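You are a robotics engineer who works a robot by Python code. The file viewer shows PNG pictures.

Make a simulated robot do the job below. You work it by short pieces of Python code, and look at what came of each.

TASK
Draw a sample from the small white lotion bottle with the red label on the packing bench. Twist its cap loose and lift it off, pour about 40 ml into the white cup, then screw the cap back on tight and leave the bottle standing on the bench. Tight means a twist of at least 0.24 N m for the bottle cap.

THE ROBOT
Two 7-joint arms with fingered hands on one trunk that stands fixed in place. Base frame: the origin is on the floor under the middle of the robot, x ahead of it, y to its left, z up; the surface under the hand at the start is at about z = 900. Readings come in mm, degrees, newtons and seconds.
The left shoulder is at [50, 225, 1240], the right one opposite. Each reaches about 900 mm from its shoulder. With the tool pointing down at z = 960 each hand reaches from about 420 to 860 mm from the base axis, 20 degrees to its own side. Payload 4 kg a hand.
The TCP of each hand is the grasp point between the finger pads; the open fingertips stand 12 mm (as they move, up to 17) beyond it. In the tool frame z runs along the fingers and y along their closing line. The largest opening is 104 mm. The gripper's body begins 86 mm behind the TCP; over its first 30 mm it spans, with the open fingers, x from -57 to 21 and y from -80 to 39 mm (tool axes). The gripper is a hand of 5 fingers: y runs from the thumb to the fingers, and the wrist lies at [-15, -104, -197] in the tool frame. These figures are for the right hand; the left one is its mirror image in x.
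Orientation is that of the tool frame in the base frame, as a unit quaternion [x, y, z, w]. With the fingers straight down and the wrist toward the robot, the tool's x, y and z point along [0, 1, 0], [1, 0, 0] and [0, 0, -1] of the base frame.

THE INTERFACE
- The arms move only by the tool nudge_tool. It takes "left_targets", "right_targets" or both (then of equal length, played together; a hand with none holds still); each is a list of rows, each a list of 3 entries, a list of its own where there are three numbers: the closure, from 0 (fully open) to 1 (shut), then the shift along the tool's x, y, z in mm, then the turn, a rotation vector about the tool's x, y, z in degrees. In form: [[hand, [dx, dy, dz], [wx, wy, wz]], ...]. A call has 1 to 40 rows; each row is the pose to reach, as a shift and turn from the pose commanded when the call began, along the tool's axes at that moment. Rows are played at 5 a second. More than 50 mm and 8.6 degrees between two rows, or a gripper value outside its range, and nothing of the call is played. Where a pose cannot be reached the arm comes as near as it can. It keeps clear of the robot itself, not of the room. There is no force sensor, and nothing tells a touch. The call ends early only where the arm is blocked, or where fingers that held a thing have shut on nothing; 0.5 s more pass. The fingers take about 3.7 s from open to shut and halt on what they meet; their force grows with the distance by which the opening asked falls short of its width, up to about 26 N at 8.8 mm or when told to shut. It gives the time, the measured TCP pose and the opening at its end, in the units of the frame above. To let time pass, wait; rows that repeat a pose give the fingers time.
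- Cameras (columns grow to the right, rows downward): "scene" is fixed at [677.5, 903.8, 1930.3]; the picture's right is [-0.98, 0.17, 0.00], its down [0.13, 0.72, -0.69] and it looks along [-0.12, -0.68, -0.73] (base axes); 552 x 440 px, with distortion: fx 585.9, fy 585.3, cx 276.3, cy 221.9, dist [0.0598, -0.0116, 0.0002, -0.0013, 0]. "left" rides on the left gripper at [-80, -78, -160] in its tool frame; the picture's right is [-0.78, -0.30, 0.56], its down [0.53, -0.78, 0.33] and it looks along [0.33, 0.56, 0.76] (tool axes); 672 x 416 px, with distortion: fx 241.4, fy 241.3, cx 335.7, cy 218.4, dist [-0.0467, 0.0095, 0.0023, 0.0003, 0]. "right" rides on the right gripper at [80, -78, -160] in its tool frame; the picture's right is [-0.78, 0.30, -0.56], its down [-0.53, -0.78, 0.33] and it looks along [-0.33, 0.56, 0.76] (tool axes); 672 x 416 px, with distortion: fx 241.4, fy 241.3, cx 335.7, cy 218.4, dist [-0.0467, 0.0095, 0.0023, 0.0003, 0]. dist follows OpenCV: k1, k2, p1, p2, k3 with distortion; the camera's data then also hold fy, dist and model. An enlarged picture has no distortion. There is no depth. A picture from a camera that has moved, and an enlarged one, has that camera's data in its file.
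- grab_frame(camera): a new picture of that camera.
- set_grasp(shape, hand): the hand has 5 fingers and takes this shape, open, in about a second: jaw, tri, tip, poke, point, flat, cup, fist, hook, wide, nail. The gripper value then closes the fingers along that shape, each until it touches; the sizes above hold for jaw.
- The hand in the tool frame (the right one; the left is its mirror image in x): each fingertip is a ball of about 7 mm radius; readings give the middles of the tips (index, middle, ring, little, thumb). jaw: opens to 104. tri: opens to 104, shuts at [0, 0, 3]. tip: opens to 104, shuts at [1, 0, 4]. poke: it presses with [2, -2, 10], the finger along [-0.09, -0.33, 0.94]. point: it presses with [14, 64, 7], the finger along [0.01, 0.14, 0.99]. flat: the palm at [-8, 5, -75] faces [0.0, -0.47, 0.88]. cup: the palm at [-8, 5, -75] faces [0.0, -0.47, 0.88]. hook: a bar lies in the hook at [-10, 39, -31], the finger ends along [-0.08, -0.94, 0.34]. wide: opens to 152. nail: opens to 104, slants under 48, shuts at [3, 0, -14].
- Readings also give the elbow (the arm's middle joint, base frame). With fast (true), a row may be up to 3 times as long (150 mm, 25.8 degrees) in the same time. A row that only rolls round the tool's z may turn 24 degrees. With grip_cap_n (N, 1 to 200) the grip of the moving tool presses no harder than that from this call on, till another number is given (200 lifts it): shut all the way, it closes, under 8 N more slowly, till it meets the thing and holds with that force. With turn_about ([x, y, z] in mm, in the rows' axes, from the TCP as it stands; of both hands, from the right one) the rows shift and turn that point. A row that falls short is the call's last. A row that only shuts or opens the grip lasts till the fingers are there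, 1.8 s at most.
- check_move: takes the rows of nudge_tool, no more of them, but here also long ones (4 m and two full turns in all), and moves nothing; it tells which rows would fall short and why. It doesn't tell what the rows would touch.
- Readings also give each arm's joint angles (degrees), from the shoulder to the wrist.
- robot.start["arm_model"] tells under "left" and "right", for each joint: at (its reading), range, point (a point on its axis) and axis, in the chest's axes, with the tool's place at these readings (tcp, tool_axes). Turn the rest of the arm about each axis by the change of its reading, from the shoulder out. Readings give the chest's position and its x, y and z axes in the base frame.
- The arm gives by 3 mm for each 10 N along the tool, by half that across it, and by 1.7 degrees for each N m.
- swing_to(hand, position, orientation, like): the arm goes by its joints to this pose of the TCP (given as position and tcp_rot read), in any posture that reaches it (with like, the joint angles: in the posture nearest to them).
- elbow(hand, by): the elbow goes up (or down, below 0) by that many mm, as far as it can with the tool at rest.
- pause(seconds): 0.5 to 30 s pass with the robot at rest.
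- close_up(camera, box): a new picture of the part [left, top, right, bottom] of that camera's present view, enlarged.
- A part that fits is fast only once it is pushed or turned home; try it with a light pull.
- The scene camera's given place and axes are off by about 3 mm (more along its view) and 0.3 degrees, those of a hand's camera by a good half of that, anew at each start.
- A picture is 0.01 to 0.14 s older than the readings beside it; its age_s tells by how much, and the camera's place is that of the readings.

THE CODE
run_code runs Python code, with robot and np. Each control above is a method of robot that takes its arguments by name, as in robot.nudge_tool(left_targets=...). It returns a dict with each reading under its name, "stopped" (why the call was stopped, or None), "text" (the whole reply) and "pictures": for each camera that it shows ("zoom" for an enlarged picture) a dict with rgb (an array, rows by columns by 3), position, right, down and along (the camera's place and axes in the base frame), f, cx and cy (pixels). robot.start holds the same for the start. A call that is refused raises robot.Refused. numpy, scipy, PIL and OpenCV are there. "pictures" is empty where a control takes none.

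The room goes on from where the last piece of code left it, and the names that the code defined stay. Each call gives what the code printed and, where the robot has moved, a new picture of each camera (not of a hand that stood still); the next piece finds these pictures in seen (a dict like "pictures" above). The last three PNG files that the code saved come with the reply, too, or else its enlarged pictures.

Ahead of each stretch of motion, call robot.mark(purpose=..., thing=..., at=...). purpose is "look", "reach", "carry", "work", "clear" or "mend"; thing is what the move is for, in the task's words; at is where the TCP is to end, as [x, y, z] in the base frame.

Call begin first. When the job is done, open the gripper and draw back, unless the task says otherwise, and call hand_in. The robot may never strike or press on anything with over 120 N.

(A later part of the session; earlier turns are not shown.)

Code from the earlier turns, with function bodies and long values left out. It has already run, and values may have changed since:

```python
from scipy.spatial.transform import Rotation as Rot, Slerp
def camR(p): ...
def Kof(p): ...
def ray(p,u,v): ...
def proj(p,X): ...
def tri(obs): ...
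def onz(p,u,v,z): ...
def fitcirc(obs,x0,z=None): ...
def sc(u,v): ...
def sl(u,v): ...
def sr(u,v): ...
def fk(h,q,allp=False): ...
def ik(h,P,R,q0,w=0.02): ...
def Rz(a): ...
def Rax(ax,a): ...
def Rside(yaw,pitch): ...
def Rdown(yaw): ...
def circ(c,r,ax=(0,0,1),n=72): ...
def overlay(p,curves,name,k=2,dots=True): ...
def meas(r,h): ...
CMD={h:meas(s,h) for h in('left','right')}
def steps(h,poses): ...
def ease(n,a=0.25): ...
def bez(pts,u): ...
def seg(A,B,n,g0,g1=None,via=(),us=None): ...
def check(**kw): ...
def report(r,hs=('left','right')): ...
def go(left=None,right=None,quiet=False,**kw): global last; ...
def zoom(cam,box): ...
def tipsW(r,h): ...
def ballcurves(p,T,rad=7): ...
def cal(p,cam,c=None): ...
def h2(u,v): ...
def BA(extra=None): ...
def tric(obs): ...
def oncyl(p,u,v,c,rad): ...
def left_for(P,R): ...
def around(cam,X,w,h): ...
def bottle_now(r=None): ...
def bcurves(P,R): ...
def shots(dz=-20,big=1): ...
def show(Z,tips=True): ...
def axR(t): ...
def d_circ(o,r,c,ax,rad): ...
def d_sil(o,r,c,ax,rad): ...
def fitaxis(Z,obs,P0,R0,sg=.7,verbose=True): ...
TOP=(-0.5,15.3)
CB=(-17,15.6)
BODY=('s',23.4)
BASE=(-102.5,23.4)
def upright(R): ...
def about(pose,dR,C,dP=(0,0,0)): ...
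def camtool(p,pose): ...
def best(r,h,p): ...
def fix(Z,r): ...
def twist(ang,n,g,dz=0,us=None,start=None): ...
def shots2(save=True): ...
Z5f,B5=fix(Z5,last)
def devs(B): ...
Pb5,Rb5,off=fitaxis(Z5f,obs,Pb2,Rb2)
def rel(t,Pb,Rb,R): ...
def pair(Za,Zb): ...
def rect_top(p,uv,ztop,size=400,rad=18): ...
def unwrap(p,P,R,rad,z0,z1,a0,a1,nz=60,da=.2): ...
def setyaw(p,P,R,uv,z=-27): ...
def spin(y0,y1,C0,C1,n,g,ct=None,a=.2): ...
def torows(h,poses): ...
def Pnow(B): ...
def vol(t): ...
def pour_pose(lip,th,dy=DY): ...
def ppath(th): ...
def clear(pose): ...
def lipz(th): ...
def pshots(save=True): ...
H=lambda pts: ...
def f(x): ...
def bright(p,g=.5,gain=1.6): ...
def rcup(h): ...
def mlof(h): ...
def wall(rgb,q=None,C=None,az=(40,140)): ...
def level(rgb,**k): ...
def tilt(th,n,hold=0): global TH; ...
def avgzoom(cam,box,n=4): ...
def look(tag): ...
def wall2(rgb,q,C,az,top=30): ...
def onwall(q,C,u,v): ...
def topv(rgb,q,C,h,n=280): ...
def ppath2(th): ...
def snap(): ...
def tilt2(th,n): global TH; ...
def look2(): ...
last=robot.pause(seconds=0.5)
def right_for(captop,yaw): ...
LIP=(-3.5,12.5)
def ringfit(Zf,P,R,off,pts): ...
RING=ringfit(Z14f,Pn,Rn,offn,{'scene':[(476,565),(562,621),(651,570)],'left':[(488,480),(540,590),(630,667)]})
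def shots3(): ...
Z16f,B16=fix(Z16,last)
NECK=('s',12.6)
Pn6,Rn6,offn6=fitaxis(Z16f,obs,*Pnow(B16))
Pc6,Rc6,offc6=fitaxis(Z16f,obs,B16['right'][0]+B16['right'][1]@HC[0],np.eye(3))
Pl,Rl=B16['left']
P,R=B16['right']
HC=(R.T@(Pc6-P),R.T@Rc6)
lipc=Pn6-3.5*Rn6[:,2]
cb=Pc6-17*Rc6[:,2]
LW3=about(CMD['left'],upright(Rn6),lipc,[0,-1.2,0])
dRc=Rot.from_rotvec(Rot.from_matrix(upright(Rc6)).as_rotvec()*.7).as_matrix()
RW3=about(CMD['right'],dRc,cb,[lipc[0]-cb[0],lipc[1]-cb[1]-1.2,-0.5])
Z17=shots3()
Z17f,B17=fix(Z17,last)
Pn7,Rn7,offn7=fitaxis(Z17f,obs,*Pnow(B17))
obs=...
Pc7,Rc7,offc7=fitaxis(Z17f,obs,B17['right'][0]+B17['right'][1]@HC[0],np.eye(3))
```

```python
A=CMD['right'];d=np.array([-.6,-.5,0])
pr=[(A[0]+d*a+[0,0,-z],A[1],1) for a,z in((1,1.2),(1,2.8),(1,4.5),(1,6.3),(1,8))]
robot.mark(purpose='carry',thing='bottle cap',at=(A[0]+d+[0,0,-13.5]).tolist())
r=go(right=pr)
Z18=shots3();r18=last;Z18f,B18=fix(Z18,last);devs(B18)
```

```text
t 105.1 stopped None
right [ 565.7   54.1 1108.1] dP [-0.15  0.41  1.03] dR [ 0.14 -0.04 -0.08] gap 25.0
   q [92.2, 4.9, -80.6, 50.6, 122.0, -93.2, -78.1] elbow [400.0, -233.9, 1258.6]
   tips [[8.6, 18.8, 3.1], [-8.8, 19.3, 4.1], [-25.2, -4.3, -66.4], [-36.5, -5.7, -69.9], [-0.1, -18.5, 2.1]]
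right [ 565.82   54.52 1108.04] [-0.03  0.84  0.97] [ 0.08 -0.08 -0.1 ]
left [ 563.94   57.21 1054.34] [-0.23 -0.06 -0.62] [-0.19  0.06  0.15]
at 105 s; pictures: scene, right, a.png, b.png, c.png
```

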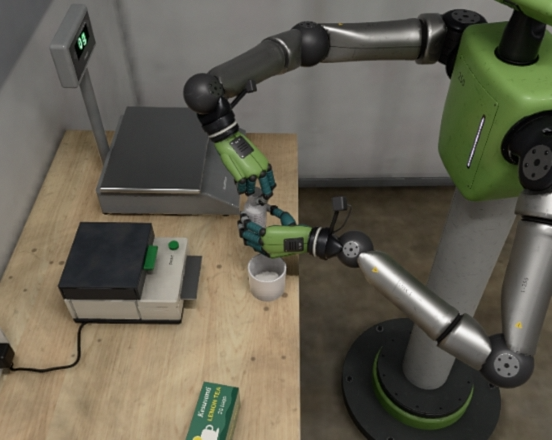

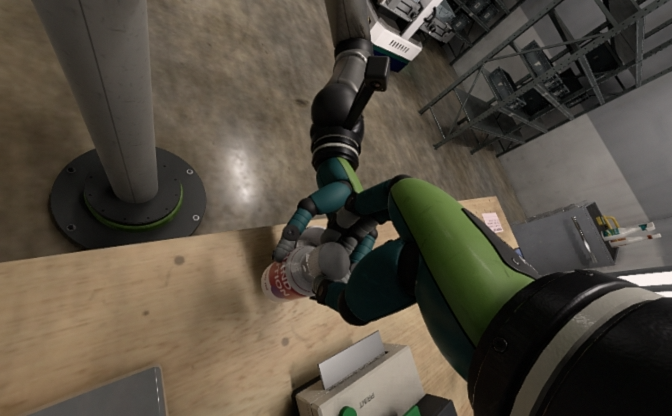

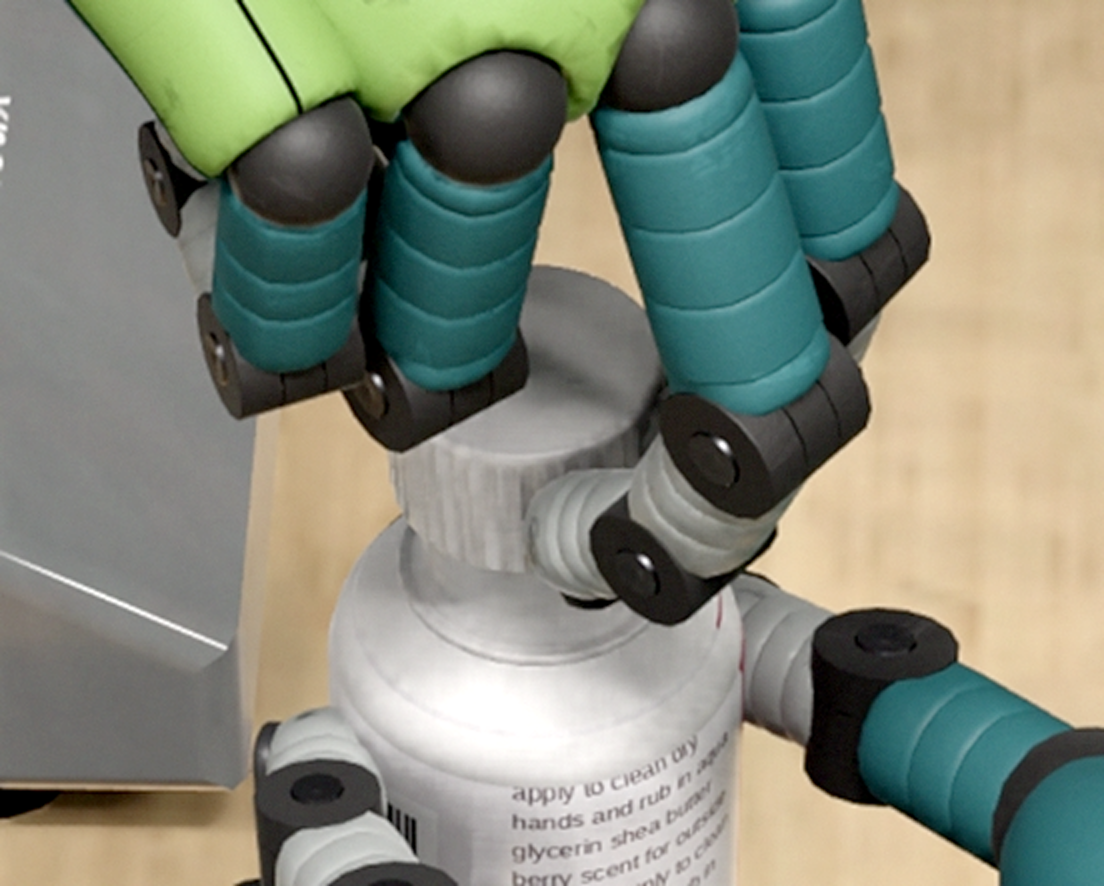

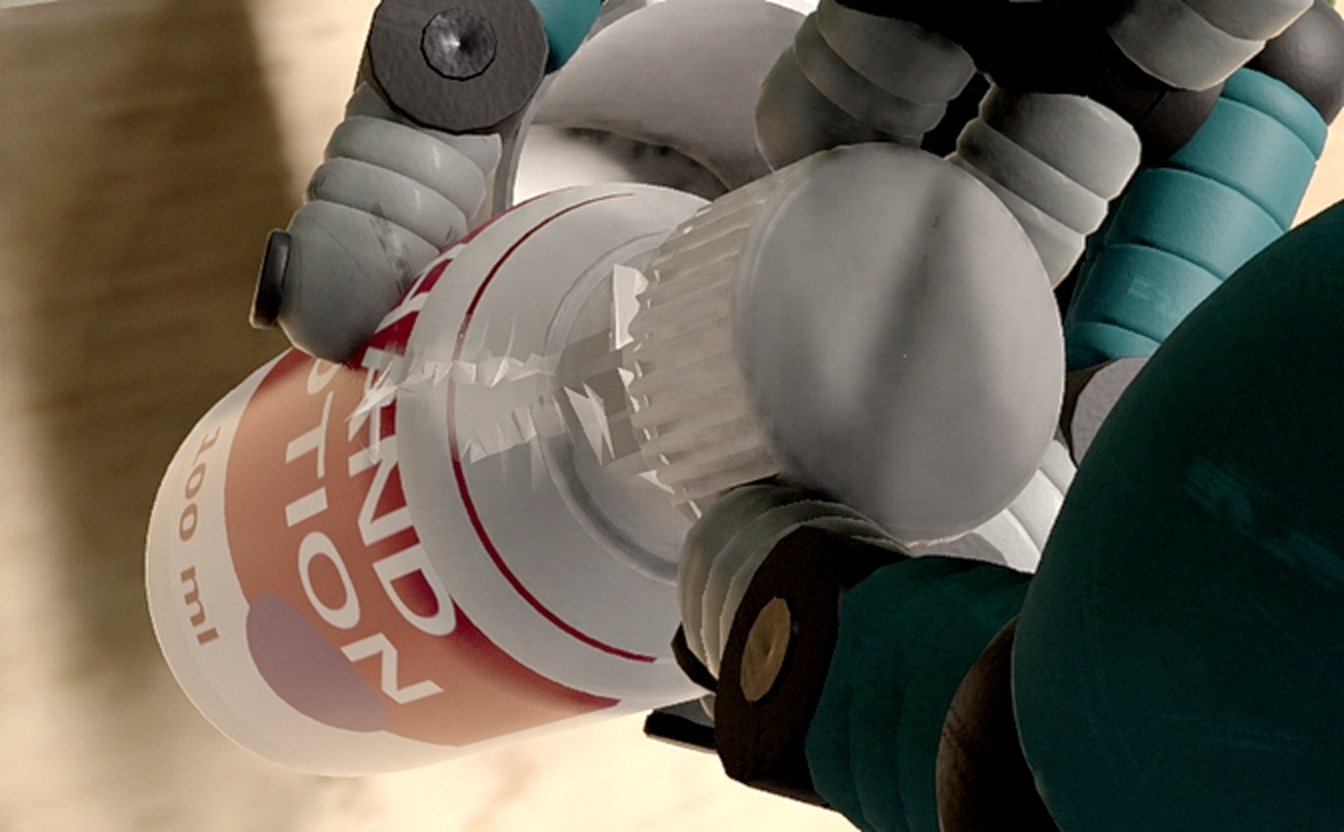

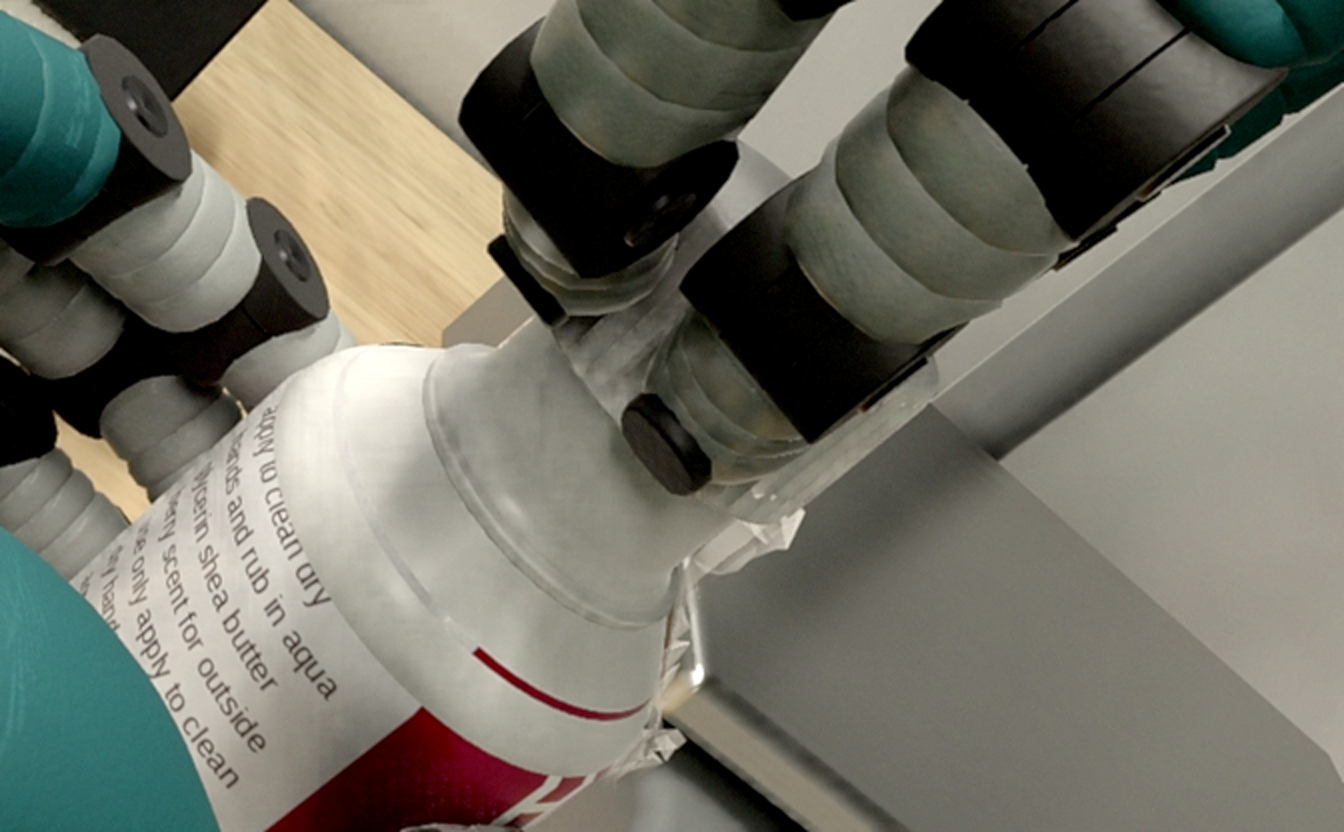

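```python
CT=np.array([0.1,1.4,0])
A=CMD['right'];A2=(A[0]+[0,-.3,-6.3],A[1])
pr=[(A[0]+[0,-.1,-2.2],A[1],1),(A[0]+[0,-.2,-4.5],A[1],1),(*A2,1)]+twist(-173,14,1,-2.4,start=A2,us=ease(14,.2))
print(steps('right',pr));c=check(right=pr)
if 'every row' in c['text']:
    robot.mark(purpose='work',thing='bottle cap',at=pr[-1][0].tolist())
    r=go(right=pr);report(r,('left',))
    Z19=shots3();r19=last;Z19f,B19=fix(Z19,last);devs(B19)
```

```text
[ 2.3 14.4]
every row is in reach
right fingertips at the last pose, as now bent (base frame): [[583.0, 49.0, 1095.0], [570.0, 36.0, 1094.0], [542.0, 40.0, 1164.0], [532.0, 33.0, 1168.0], [550.0, 69.0, 1097.0]]
t 109.4 stopped None
right [ 564.8   55.3 1098.7] dP [ 0.95 -0.05  0.33] dR [ 0.02 -0.19 -0.33] gap 23.4
   q [110.7, -1.9, -106.7, 79.3, 82.4, -96.7, 122.6] elbow [377.0, -191.8, 1359.2]
   tips [[8.5, 18.6, 3.8], [-8.7, 18.5, 3.9], [-25.2, -4.3, -66.4], [-36.5, -5.7, -69.9], [0.4, -19.0, 1.9]]
t 109.4 stopped None
left [ 564.2   57.5 1054. ] dP [ 0.03  0.23 -0.96] dR [-0.04  0.04  0.06] gap 31.7
   q [24.3, 40.1, -41.5, 117.9, 0.6, -28.7, 126.4] elbow [176.9, 437.3, 995.0]
   tips [[-4.4, 25.2, 4.6], [10.9, 25.5, 4.1], [28.0, 25.4, 0.8], [42.4, 19.6, -11.4], [-1.0, -28.7, 3.0]]
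right [ 563.95   55.22 1099.4 ] [ 0.1  -0.13  1.03] [ 0.06 -0.18 -0.21]
left [ 563.98   57.12 1053.81] [-0.19 -0.16 -1.15] [-0.1   0.11  0.06]
at 109 s; pictures: scene, right, a.png, b.png, c.png
```

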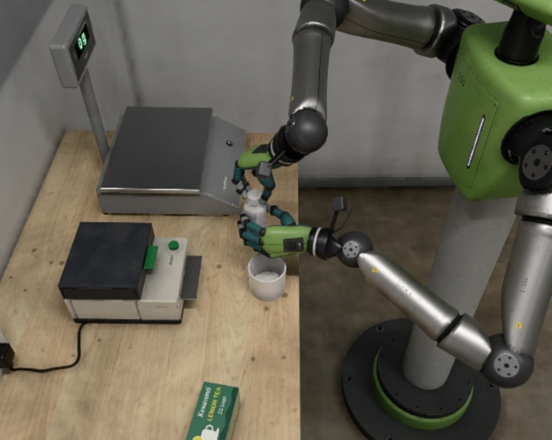

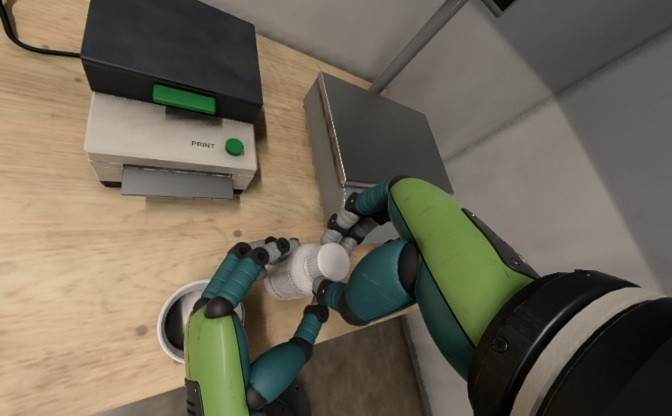

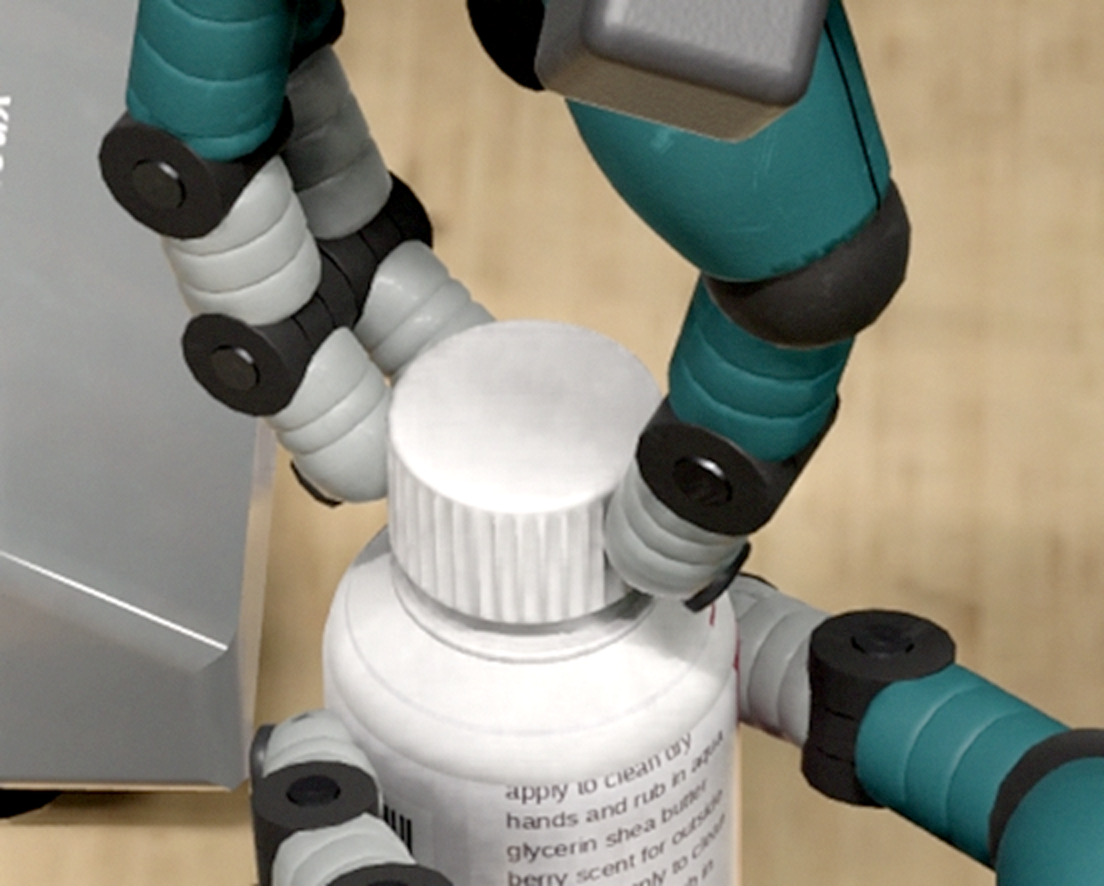

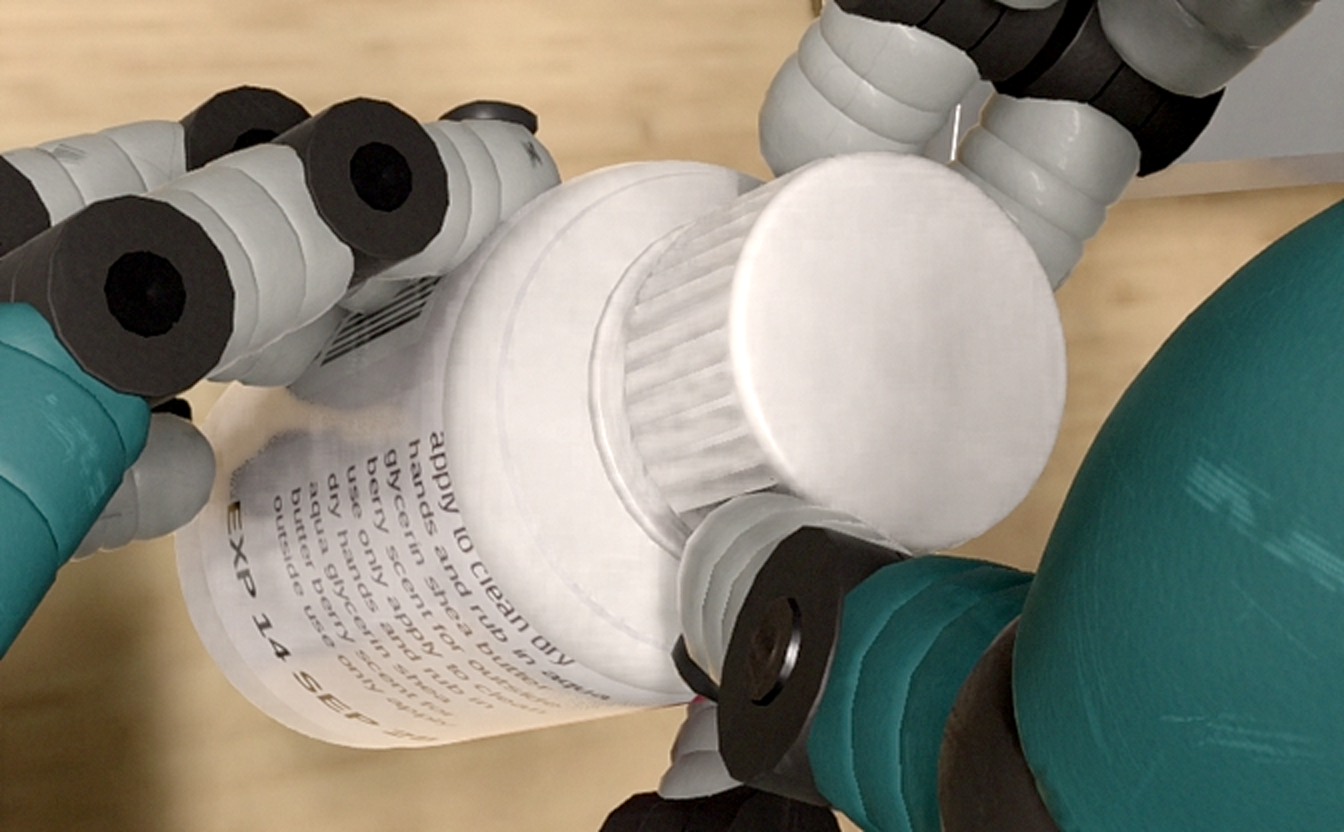

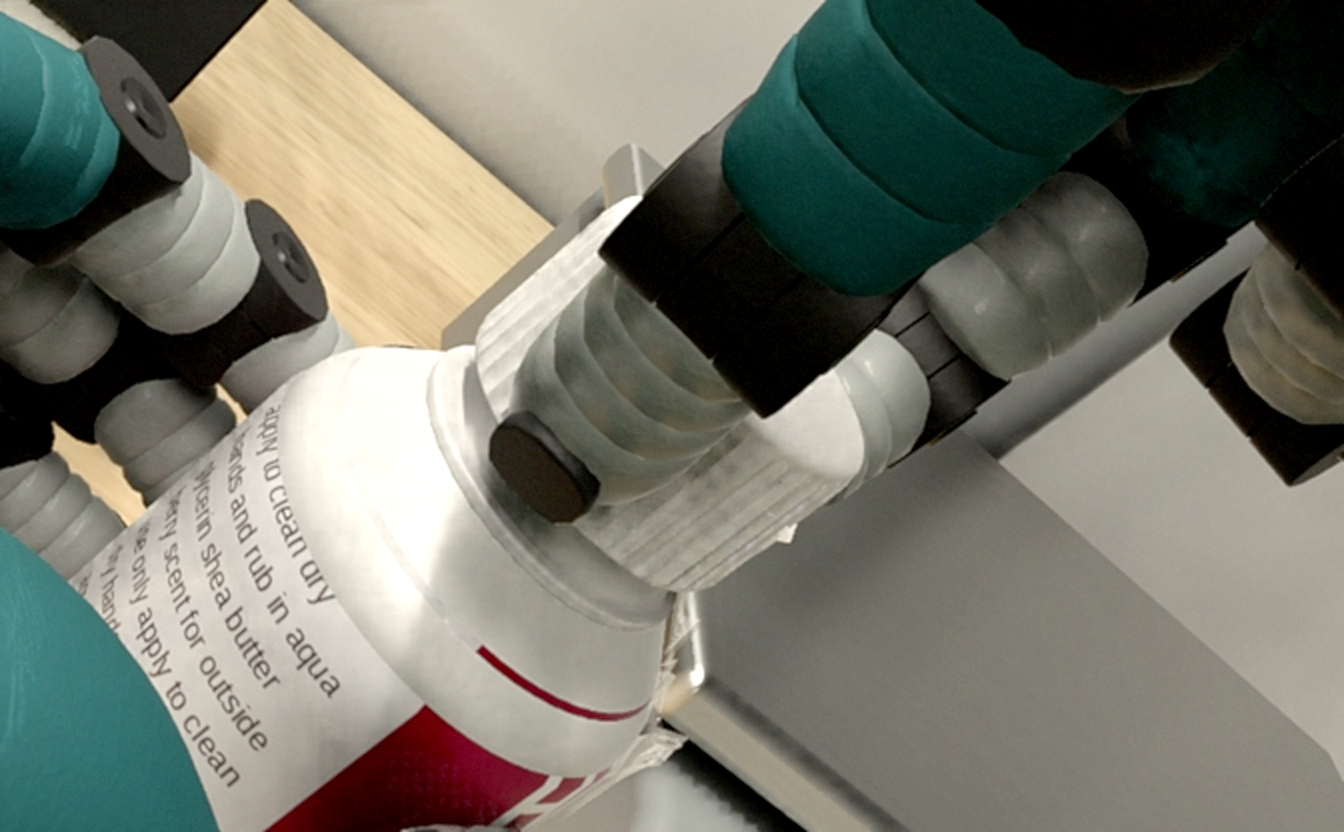

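```python
obs={'scene':[(TOP,[(388,420),(530,320),(520,513),(625,352)]),(CB,[(520,625),(420,590)]),(BODY,[(324,660),(736,660),(744,860)])],
'right':[(TOP,[(730,325),(1067,372),(885,152),(940,552)]),(CB,[(623,380)]),(BODY,[(500,736),(680,706)]),(BASE,[(175,555),(250,697)])],
'left':[(CB,[(476,345),(680,592)]),(TOP,[(864,455)]),(BODY,[(80,574),(260,406),(545,817)])]}
Pc9,Rc9,off9=fitaxis(Z19f,obs,*Pnow(B19))
ringfit(Z19f,Pc9,Rc9,off9,{'scene':[(392,565),(528,661),(628,630)],'left':[(427,395),(508,550),(630,628)],'right':[(588,385)]})
print('closed reference:');Pz,Rz_,oz=fitaxis(Z5f,{'scene':[(TOP,[(481,384),(572,322),(572,442)]),(BODY,[(440,545),(711,600),(715,780)]),(CB,[(570,518)])],
'right':[(TOP,[(622,345),(882,385),(745,210),(835,502)]),(CB,[(531,400)]),(BODY,[(230,360),(390,277),(400,682),(560,654)]),(BASE,[(141,515),(200,648)])],
'left':[(TOP,[(815,253),(967,480)]),(BODY,[(315,510),(470,396),(720,720)]),(CB,[(672,360),(815,572)])]},Pb5,Rb5,verbose=False)
ringfit(Z5f,Pz,Rz_,oz,{'scene':[(575,538),(484,488)],'left':[(635,388),(780,590)],'right':[(506,400)]})
P,R=B19['right'];print('cap in right',R.T@(Pc9-P))
```

```text
P [ 565.1    53.93 1103.36] axis deg [-0.76 -0.32] off {'scene': array([ 0.51,  0.09, -0.12]), 'right': array([-0.38,  0.07,  0.17]), 'left': array([-0.08, -0.17, -0.05])} 
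res mm [-0.1 -0.3  0.1  0.2 -0.1 -0.1 -0.1 -0.3  0.7  0.  -0.1  0.  -0.2 -0.1 -0.  -0.  -0.3  0.3 -0.1 -0.1 -0.1 -0.2  0.  -0.2]
[-23.35  15.31] [-0.1  0.2  0.3 -0.2 -0.1  0.1 -0.2]
closed reference:
[-21.98  15.6 ] [-0.1 -0.1 -0.2  0.3  0.1]
cap in right [-0.01  1.7  -3.97]
at 109 s; pictures: none, as the robot has not moved
```

```python
CT=np.array([0.2,1.5,0])
A=CMD['right'];C=A[0]+A[1]@CT;Cn=np.array([565.0,54.2,C[2]]);print(C)
sp=spin(-45,110,C,Cn,10,.58)
tl=Rot.from_matrix(Rdown(-45).T@A[1]).as_rotvec()
sp=[(P,R@Rot.from_rotvec(tl*(1-u)).as_matrix(),g) for (P,R,g),u in zip(sp,ease(10,.2))]
pr=[(*A,.58)]+sp;print(steps('right',pr))
c=check(right=pr)
if 'every row' in c['text']:
    robot.mark(purpose='reach',thing='bottle cap',at=pr[-1][0].tolist())
    r=go(right=pr)
    Z20=shots3();r20=last;Z20f,B20=fix(Z20,last);devs(B20)
```

```text
[ 565.05   54.43 1098.36]
[ 0.5 18. ]
every row is in reach
right fingertips at the last pose, as now bent (base frame): [[551.0, 67.0, 1095.0], [567.0, 73.0, 1094.0], [590.0, 58.0, 1164.0], [602.0, 60.0, 1168.0], [572.0, 35.0, 1096.0]]
t 112.9 stopped None
right [ 564.4   53.7 1098.8] dP [-1.3   0.84  0.44] dR [ 0.36 -0.05  0.17] gap 42.8
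   q [91.4, 13.1, -82.4, 64.7, 119.7, -77.9, -60.0] elbow [393.4, -284.9, 1254.5]
   tips [[8.1, 28.7, 4.0], [-9.3, 29.0, 3.2], [-25.2, -7.1, -54.7], [-36.3, -7.4, -62.4], [-0.2, -30.3, 3.2]]
right [ 565.     53.44 1098.25] [-0.7   0.58 -0.12] [ 0.39 -0.07  0.18]
left [ 564.     57.24 1053.99] [-0.17 -0.03 -0.97] [-0.18  0.07  0.14]
at 113 s; pictures: scene, right, a.png, b.png, c.png
```

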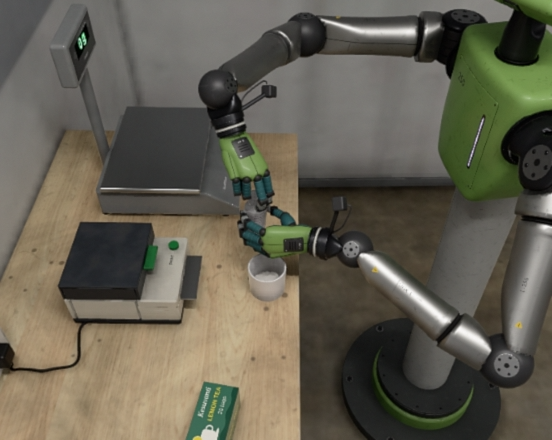

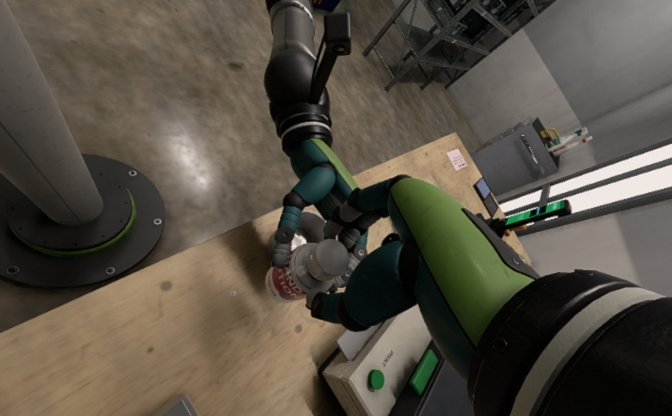

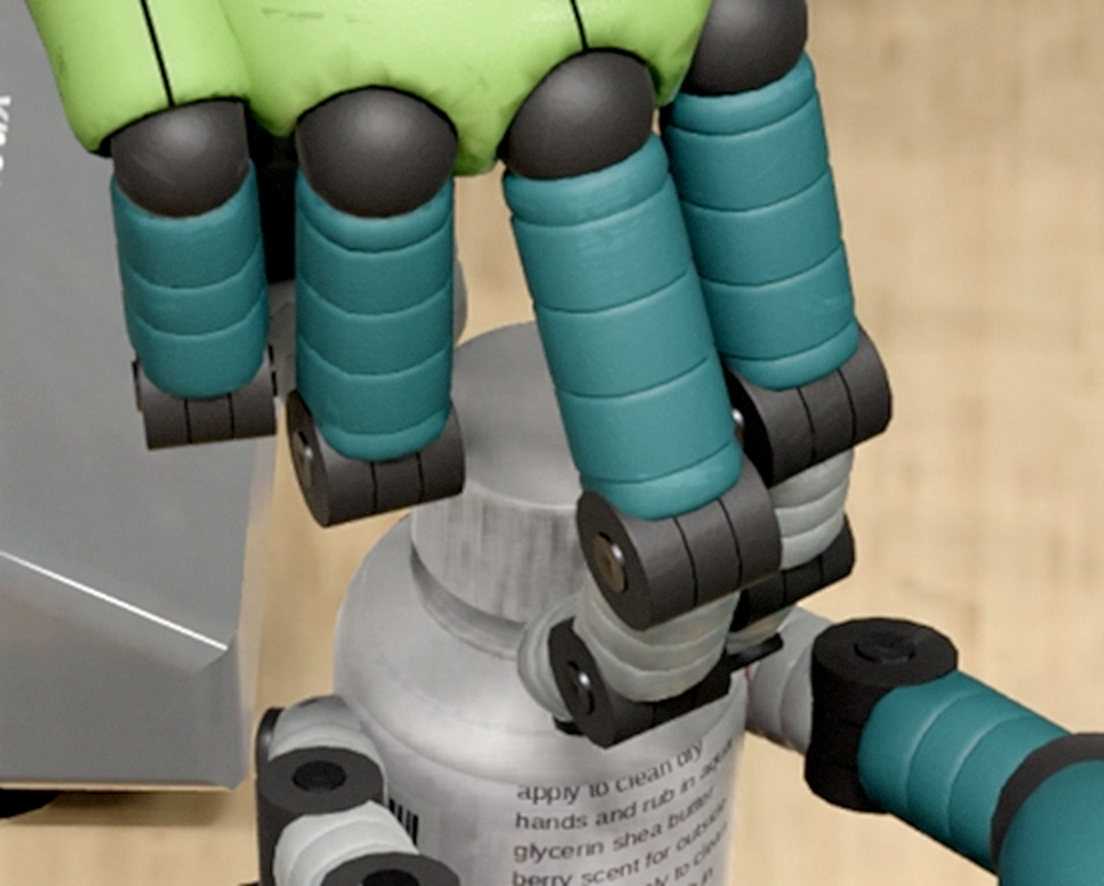

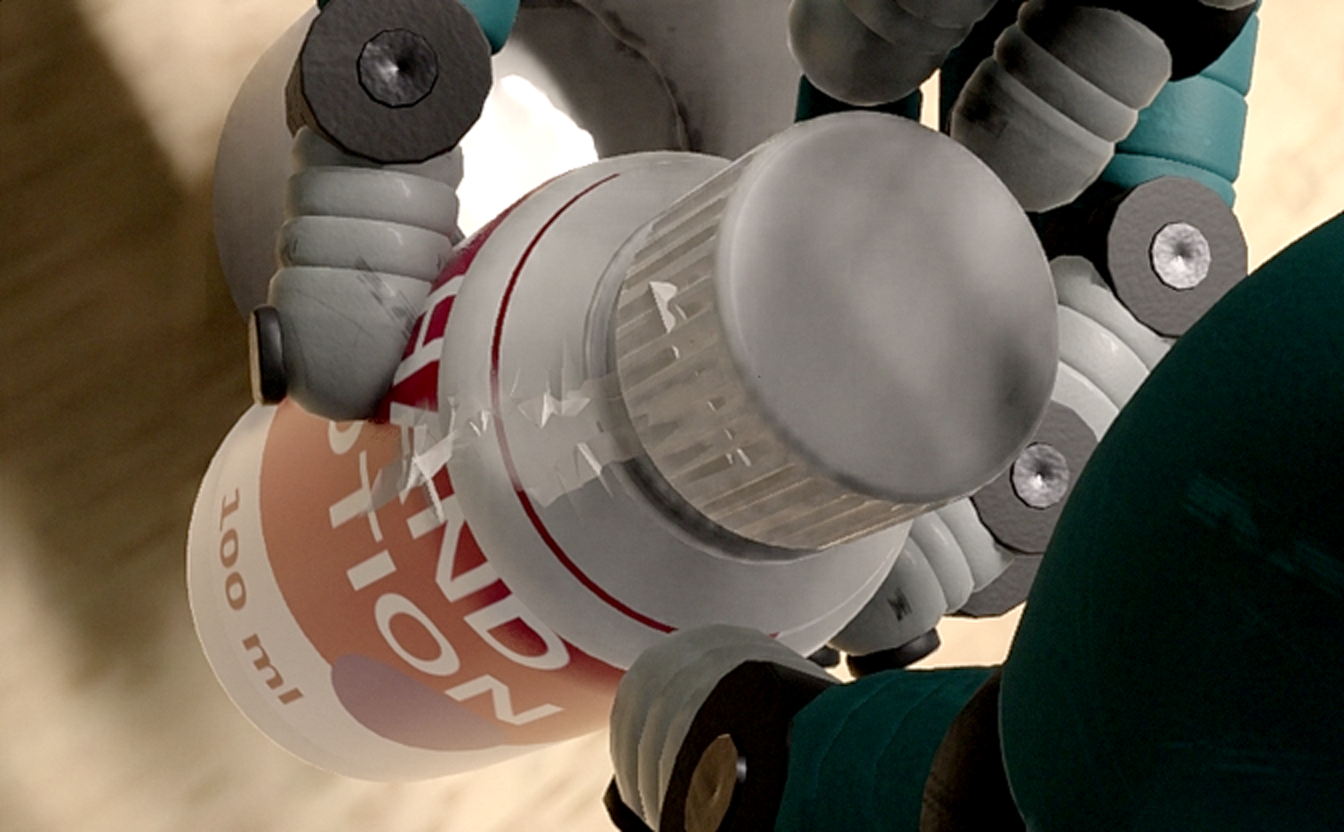

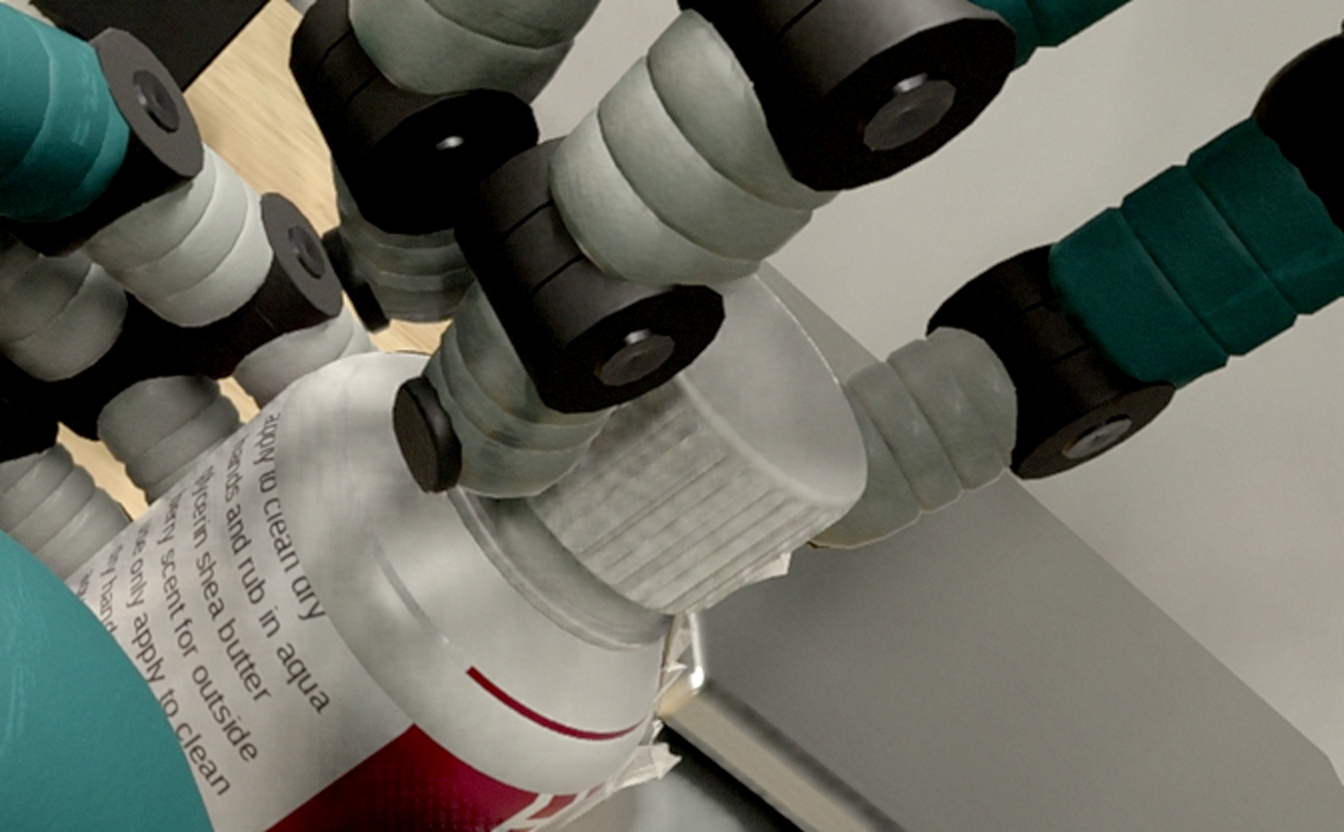

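```python
obs={'scene':[(TOP,[(470,340),(520,323),(550,508)]),(CB,[(415,550),(490,614)]),(BODY,[(333,660),(745,700),(745,860)])],
'right':[(TOP,[(716,280),(1059,330),(860,111),(930,505)]),(CB,[(613,340),(790,549)]),(BODY,[(500,760),(600,733),(490,220)]),(BASE,[(186,570),(260,722)])],
'left':[(CB,[(672,614),(560,545)]),(TOP,[(866,470),(800,330),(730,452)]),(BODY,[(80,570),(260,413),(545,816)])]}
Pc10,Rc10,off10=fitaxis(Z20f,obs,Pc9,Rc9)
P,R=B20['right'];ct=R.T@(Pc10-P);print('cap in right',ct)
P,R=B20['left']
for t in P+np.array(last['left_fingertips'])@R.T: rel(t,Pc10,Rc10,R)
sh=ct-np.array([0.4,1.6,-4.3]);print(sh)
if np.linalg.norm(sh)<4:
    A=(CMD['right'][0]+CMD['right'][1]@sh,CMD['right'][1])
    pr=[(*A,.64),(*A,1.)]+twist(-95,9,1,-1.3,start=A,us=ease(9,.2))
    robot.mark(purpose='work',thing='bottle cap',at=pr[-1][0].tolist())
    r=go(right=pr);report(r,('left',))
    Z21=shots3();r21=last;Z21f,B21=fix(Z21,last);devs(B21)
```

```text
P [ 561.77   55.1  1103.66] axis deg [-3.66  0.28] off {'scene': array([ 0.73, -0.14,  0.13]), 'right': array([-0.37,  0.48,  0.22]), 'left': array([-0.18, -0.28, -0.38])} 
res mm [ 0.1 -0.1  0.6 -0.1 -0.3  0.1 -0.2  1.2  0.1  0.  -0.1 -0.  -0.1  0.1 -0.   0.3 -0.  -0.2  0.3  0.1 -0.4 -0.2 -0.4 -0.5 -0.1 -0.2 -0.9]
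cap in right [ 2.44  2.71 -5.41]
   along -43.8 r 24.7 [-0.36 24.57  2.82]
   along -61.0 r 25.6 [ 0.32 25.61 -0.6 ]
   along -76.2 r 26.0 [ 1.68 24.82 -7.54]
   along -88.9 r 29.6 [  4.39  19.92 -21.5 ]
   along -50.3 r 28.0 [ -0.2  -27.98  -0.13]
[ 2.04  1.11 -1.11]
t 116.7 stopped None
right [ 561.5   54.8 1099.5] dP [0.19 0.84 1.33] dR [ 0.41 -0.03  0.11] gap 21.0
   q [111.1, 15.5, -106.2, 97.2, 72.9, -63.0, 74.3] elbow [372.9, -298.9, 1358.1]
   tips [[8.7, 16.2, 4.2], [-10.5, 18.3, 4.1], [-24.4, -3.3, -65.9], [-37.3, -5.7, -69.8], [-3.2, -19.1, 2.3]]
t 116.7 stopped None
left [ 563.4   56.7 1054.2] dP [-0.77 -0.57 -0.76] dR [-0.18  0.16 -0.29] gap 31.5
   q [24.4, 40.2, -41.6, 117.8, 0.9, -28.2, 126.3] elbow [179.5, 442.9, 993.9]
   tips [[-6.6, 24.6, 4.2], [10.9, 25.5, 4.1], [26.9, 24.5, 0.1], [42.4, 19.6, -11.4], [-3.1, -27.9, 3.1]]
right [ 561.49   54.26 1098.7 ] [0.18 0.3  0.54] [ 0.45 -0.08  0.2 ]
left [ 563.5    56.26 1054.24] [-0.67 -1.02 -0.72] [-0.24  0.09 -0.3 ]
at 117 s; pictures: scene, right, a.png, b.png, c.png
```

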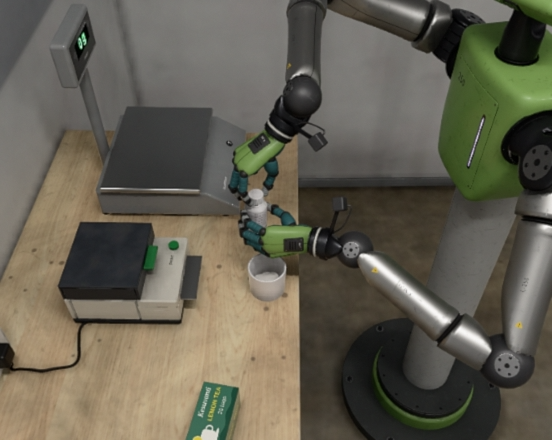

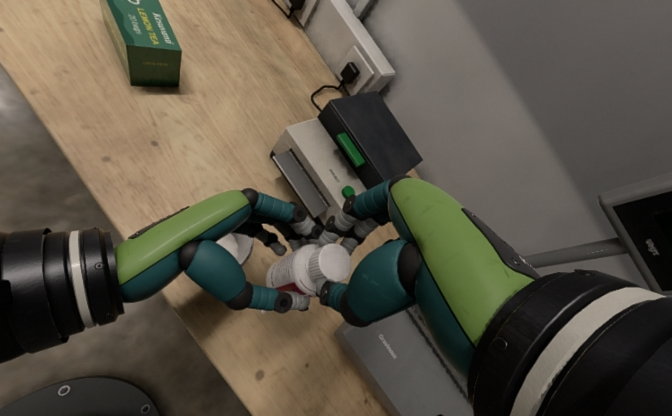

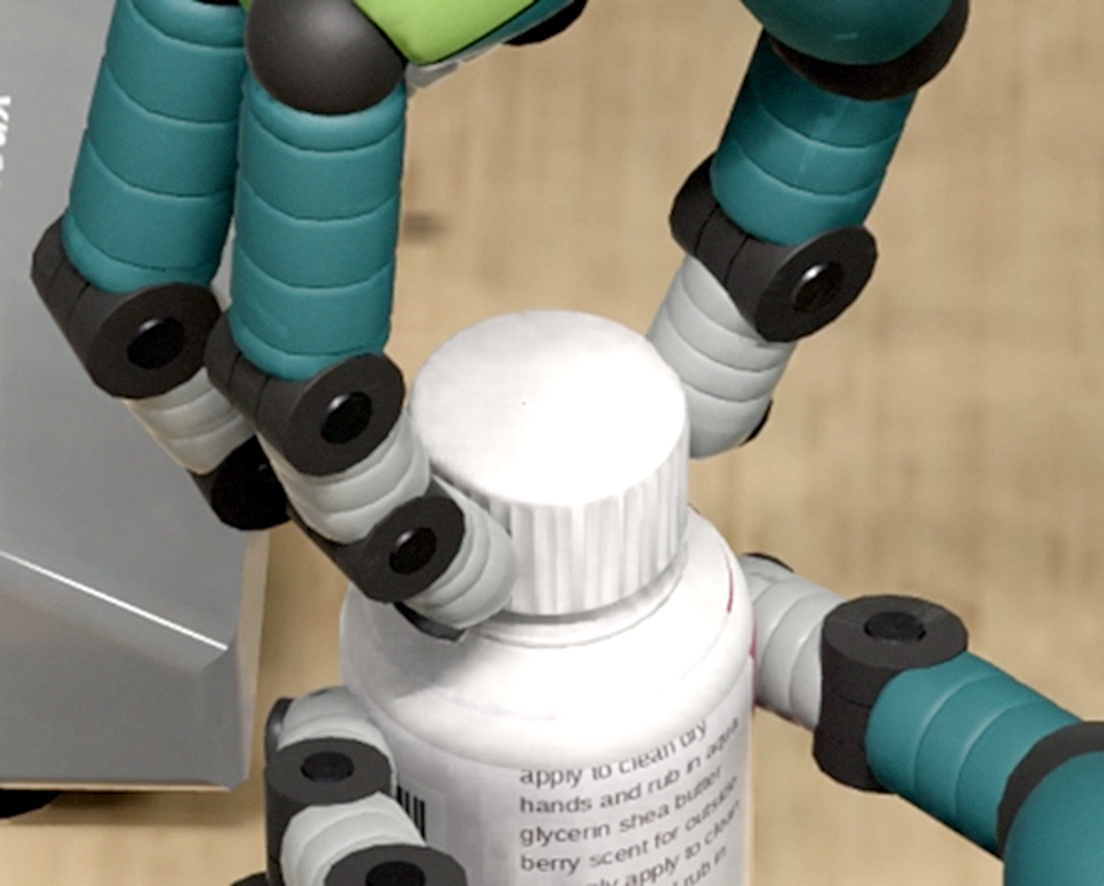

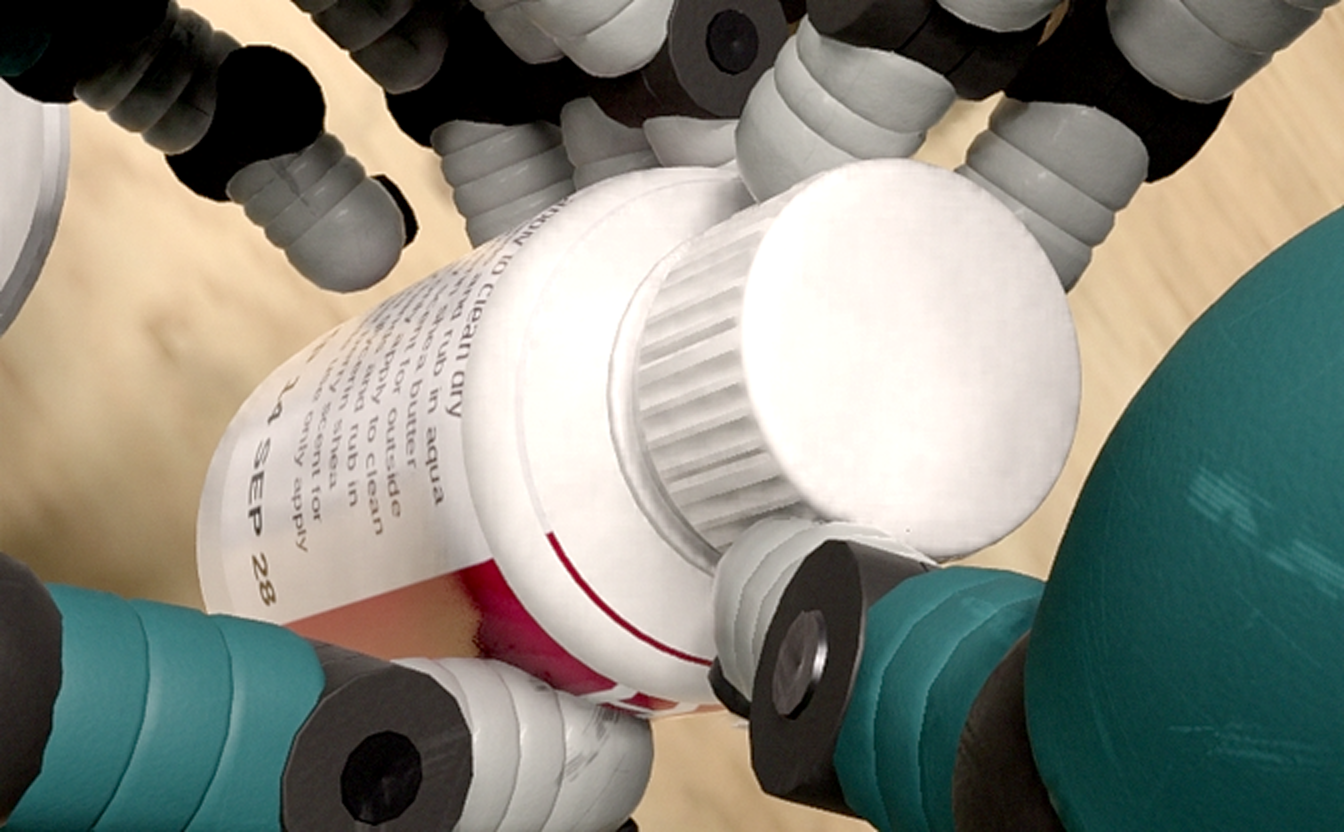

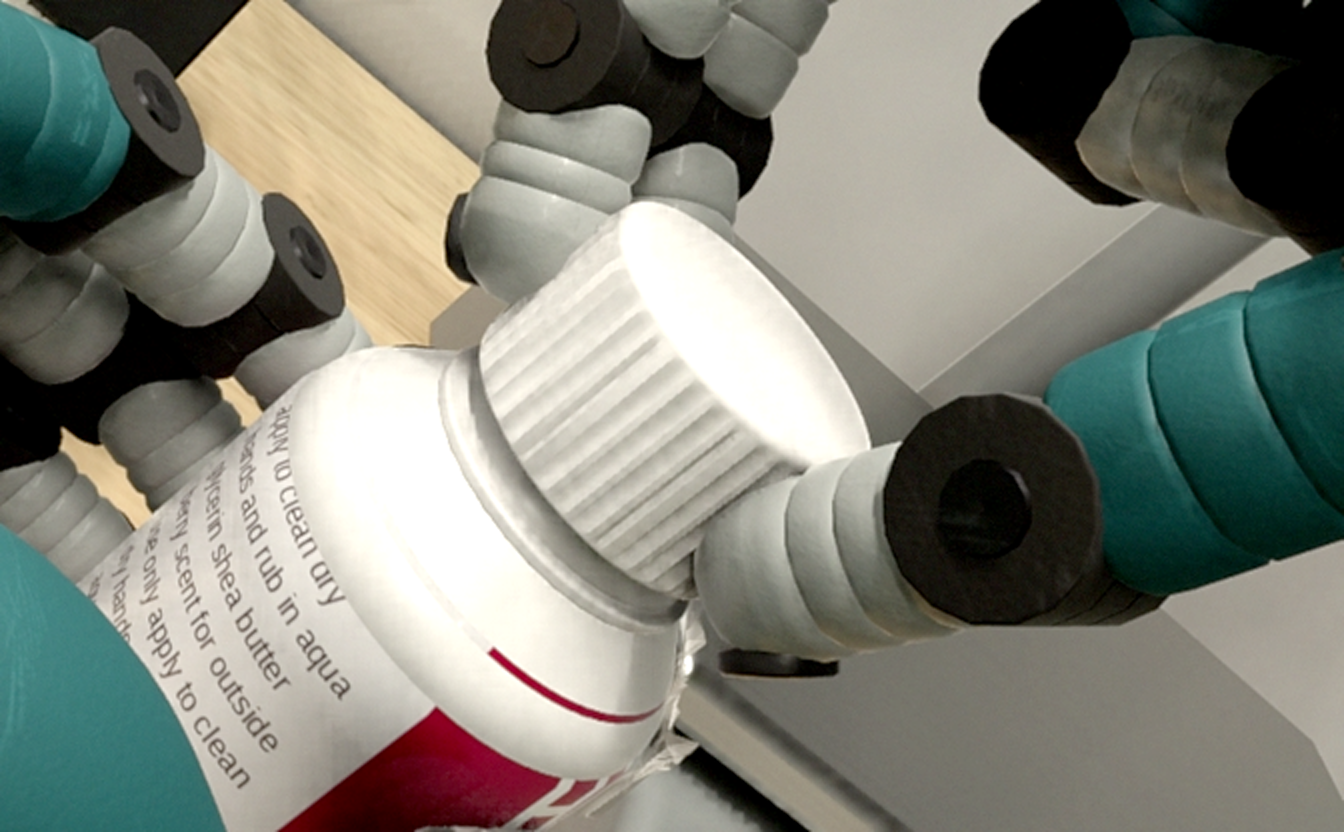

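```python
r=go(right=twist(-22,5,1,-.15,us=np.linspace(.2,1,5)));report(r,('left',))
Z22=shots3();r22=last;Z22f,B22=fix(Z22,last);devs(B22)
```

```text
t 118.0 stopped None
right [ 561.5   54.3 1096.9] dP [ 0.31 -0.23 -1.12] dR [ 0.39 -0.27  0.68] gap 20.8
   q [112.6, 9.3, -107.5, 94.3, 73.4, -75.3, 95.2] elbow [371.6, -263.4, 1368.2]
   tips [[10.0, 17.0, 4.2], [-10.5, 18.3, 4.1], [-24.4, -3.3, -65.9], [-37.3, -5.7, -69.8], [-4.5, -19.8, 2.2]]
t 118.0 stopped None
left [ 563.1   56.5 1054.4] dP [-1.07 -0.77 -0.56] dR [-0.29  0.18 -0.77] gap 30.5
   q [24.6, 40.5, -41.8, 117.7, 1.3, -27.7, 126.3] elbow [176.7, 444.8, 994.7]
   tips [[-5.4, 25.0, 4.0], [11.1, 25.4, 4.7], [27.5, 24.2, -0.1], [42.4, 19.6, -11.4], [-1.3, -28.3, 2.9]]
right [ 561.86   54.49 1097.79] [ 0.67 -0.04 -0.23] [ 0.42 -0.33  0.74]
left [ 563.1    56.07 1054.42] [-1.06 -1.2  -0.54] [-0.31  0.08 -0.74]
at 118 s; pictures: scene, right, a.png, b.png, c.png
```

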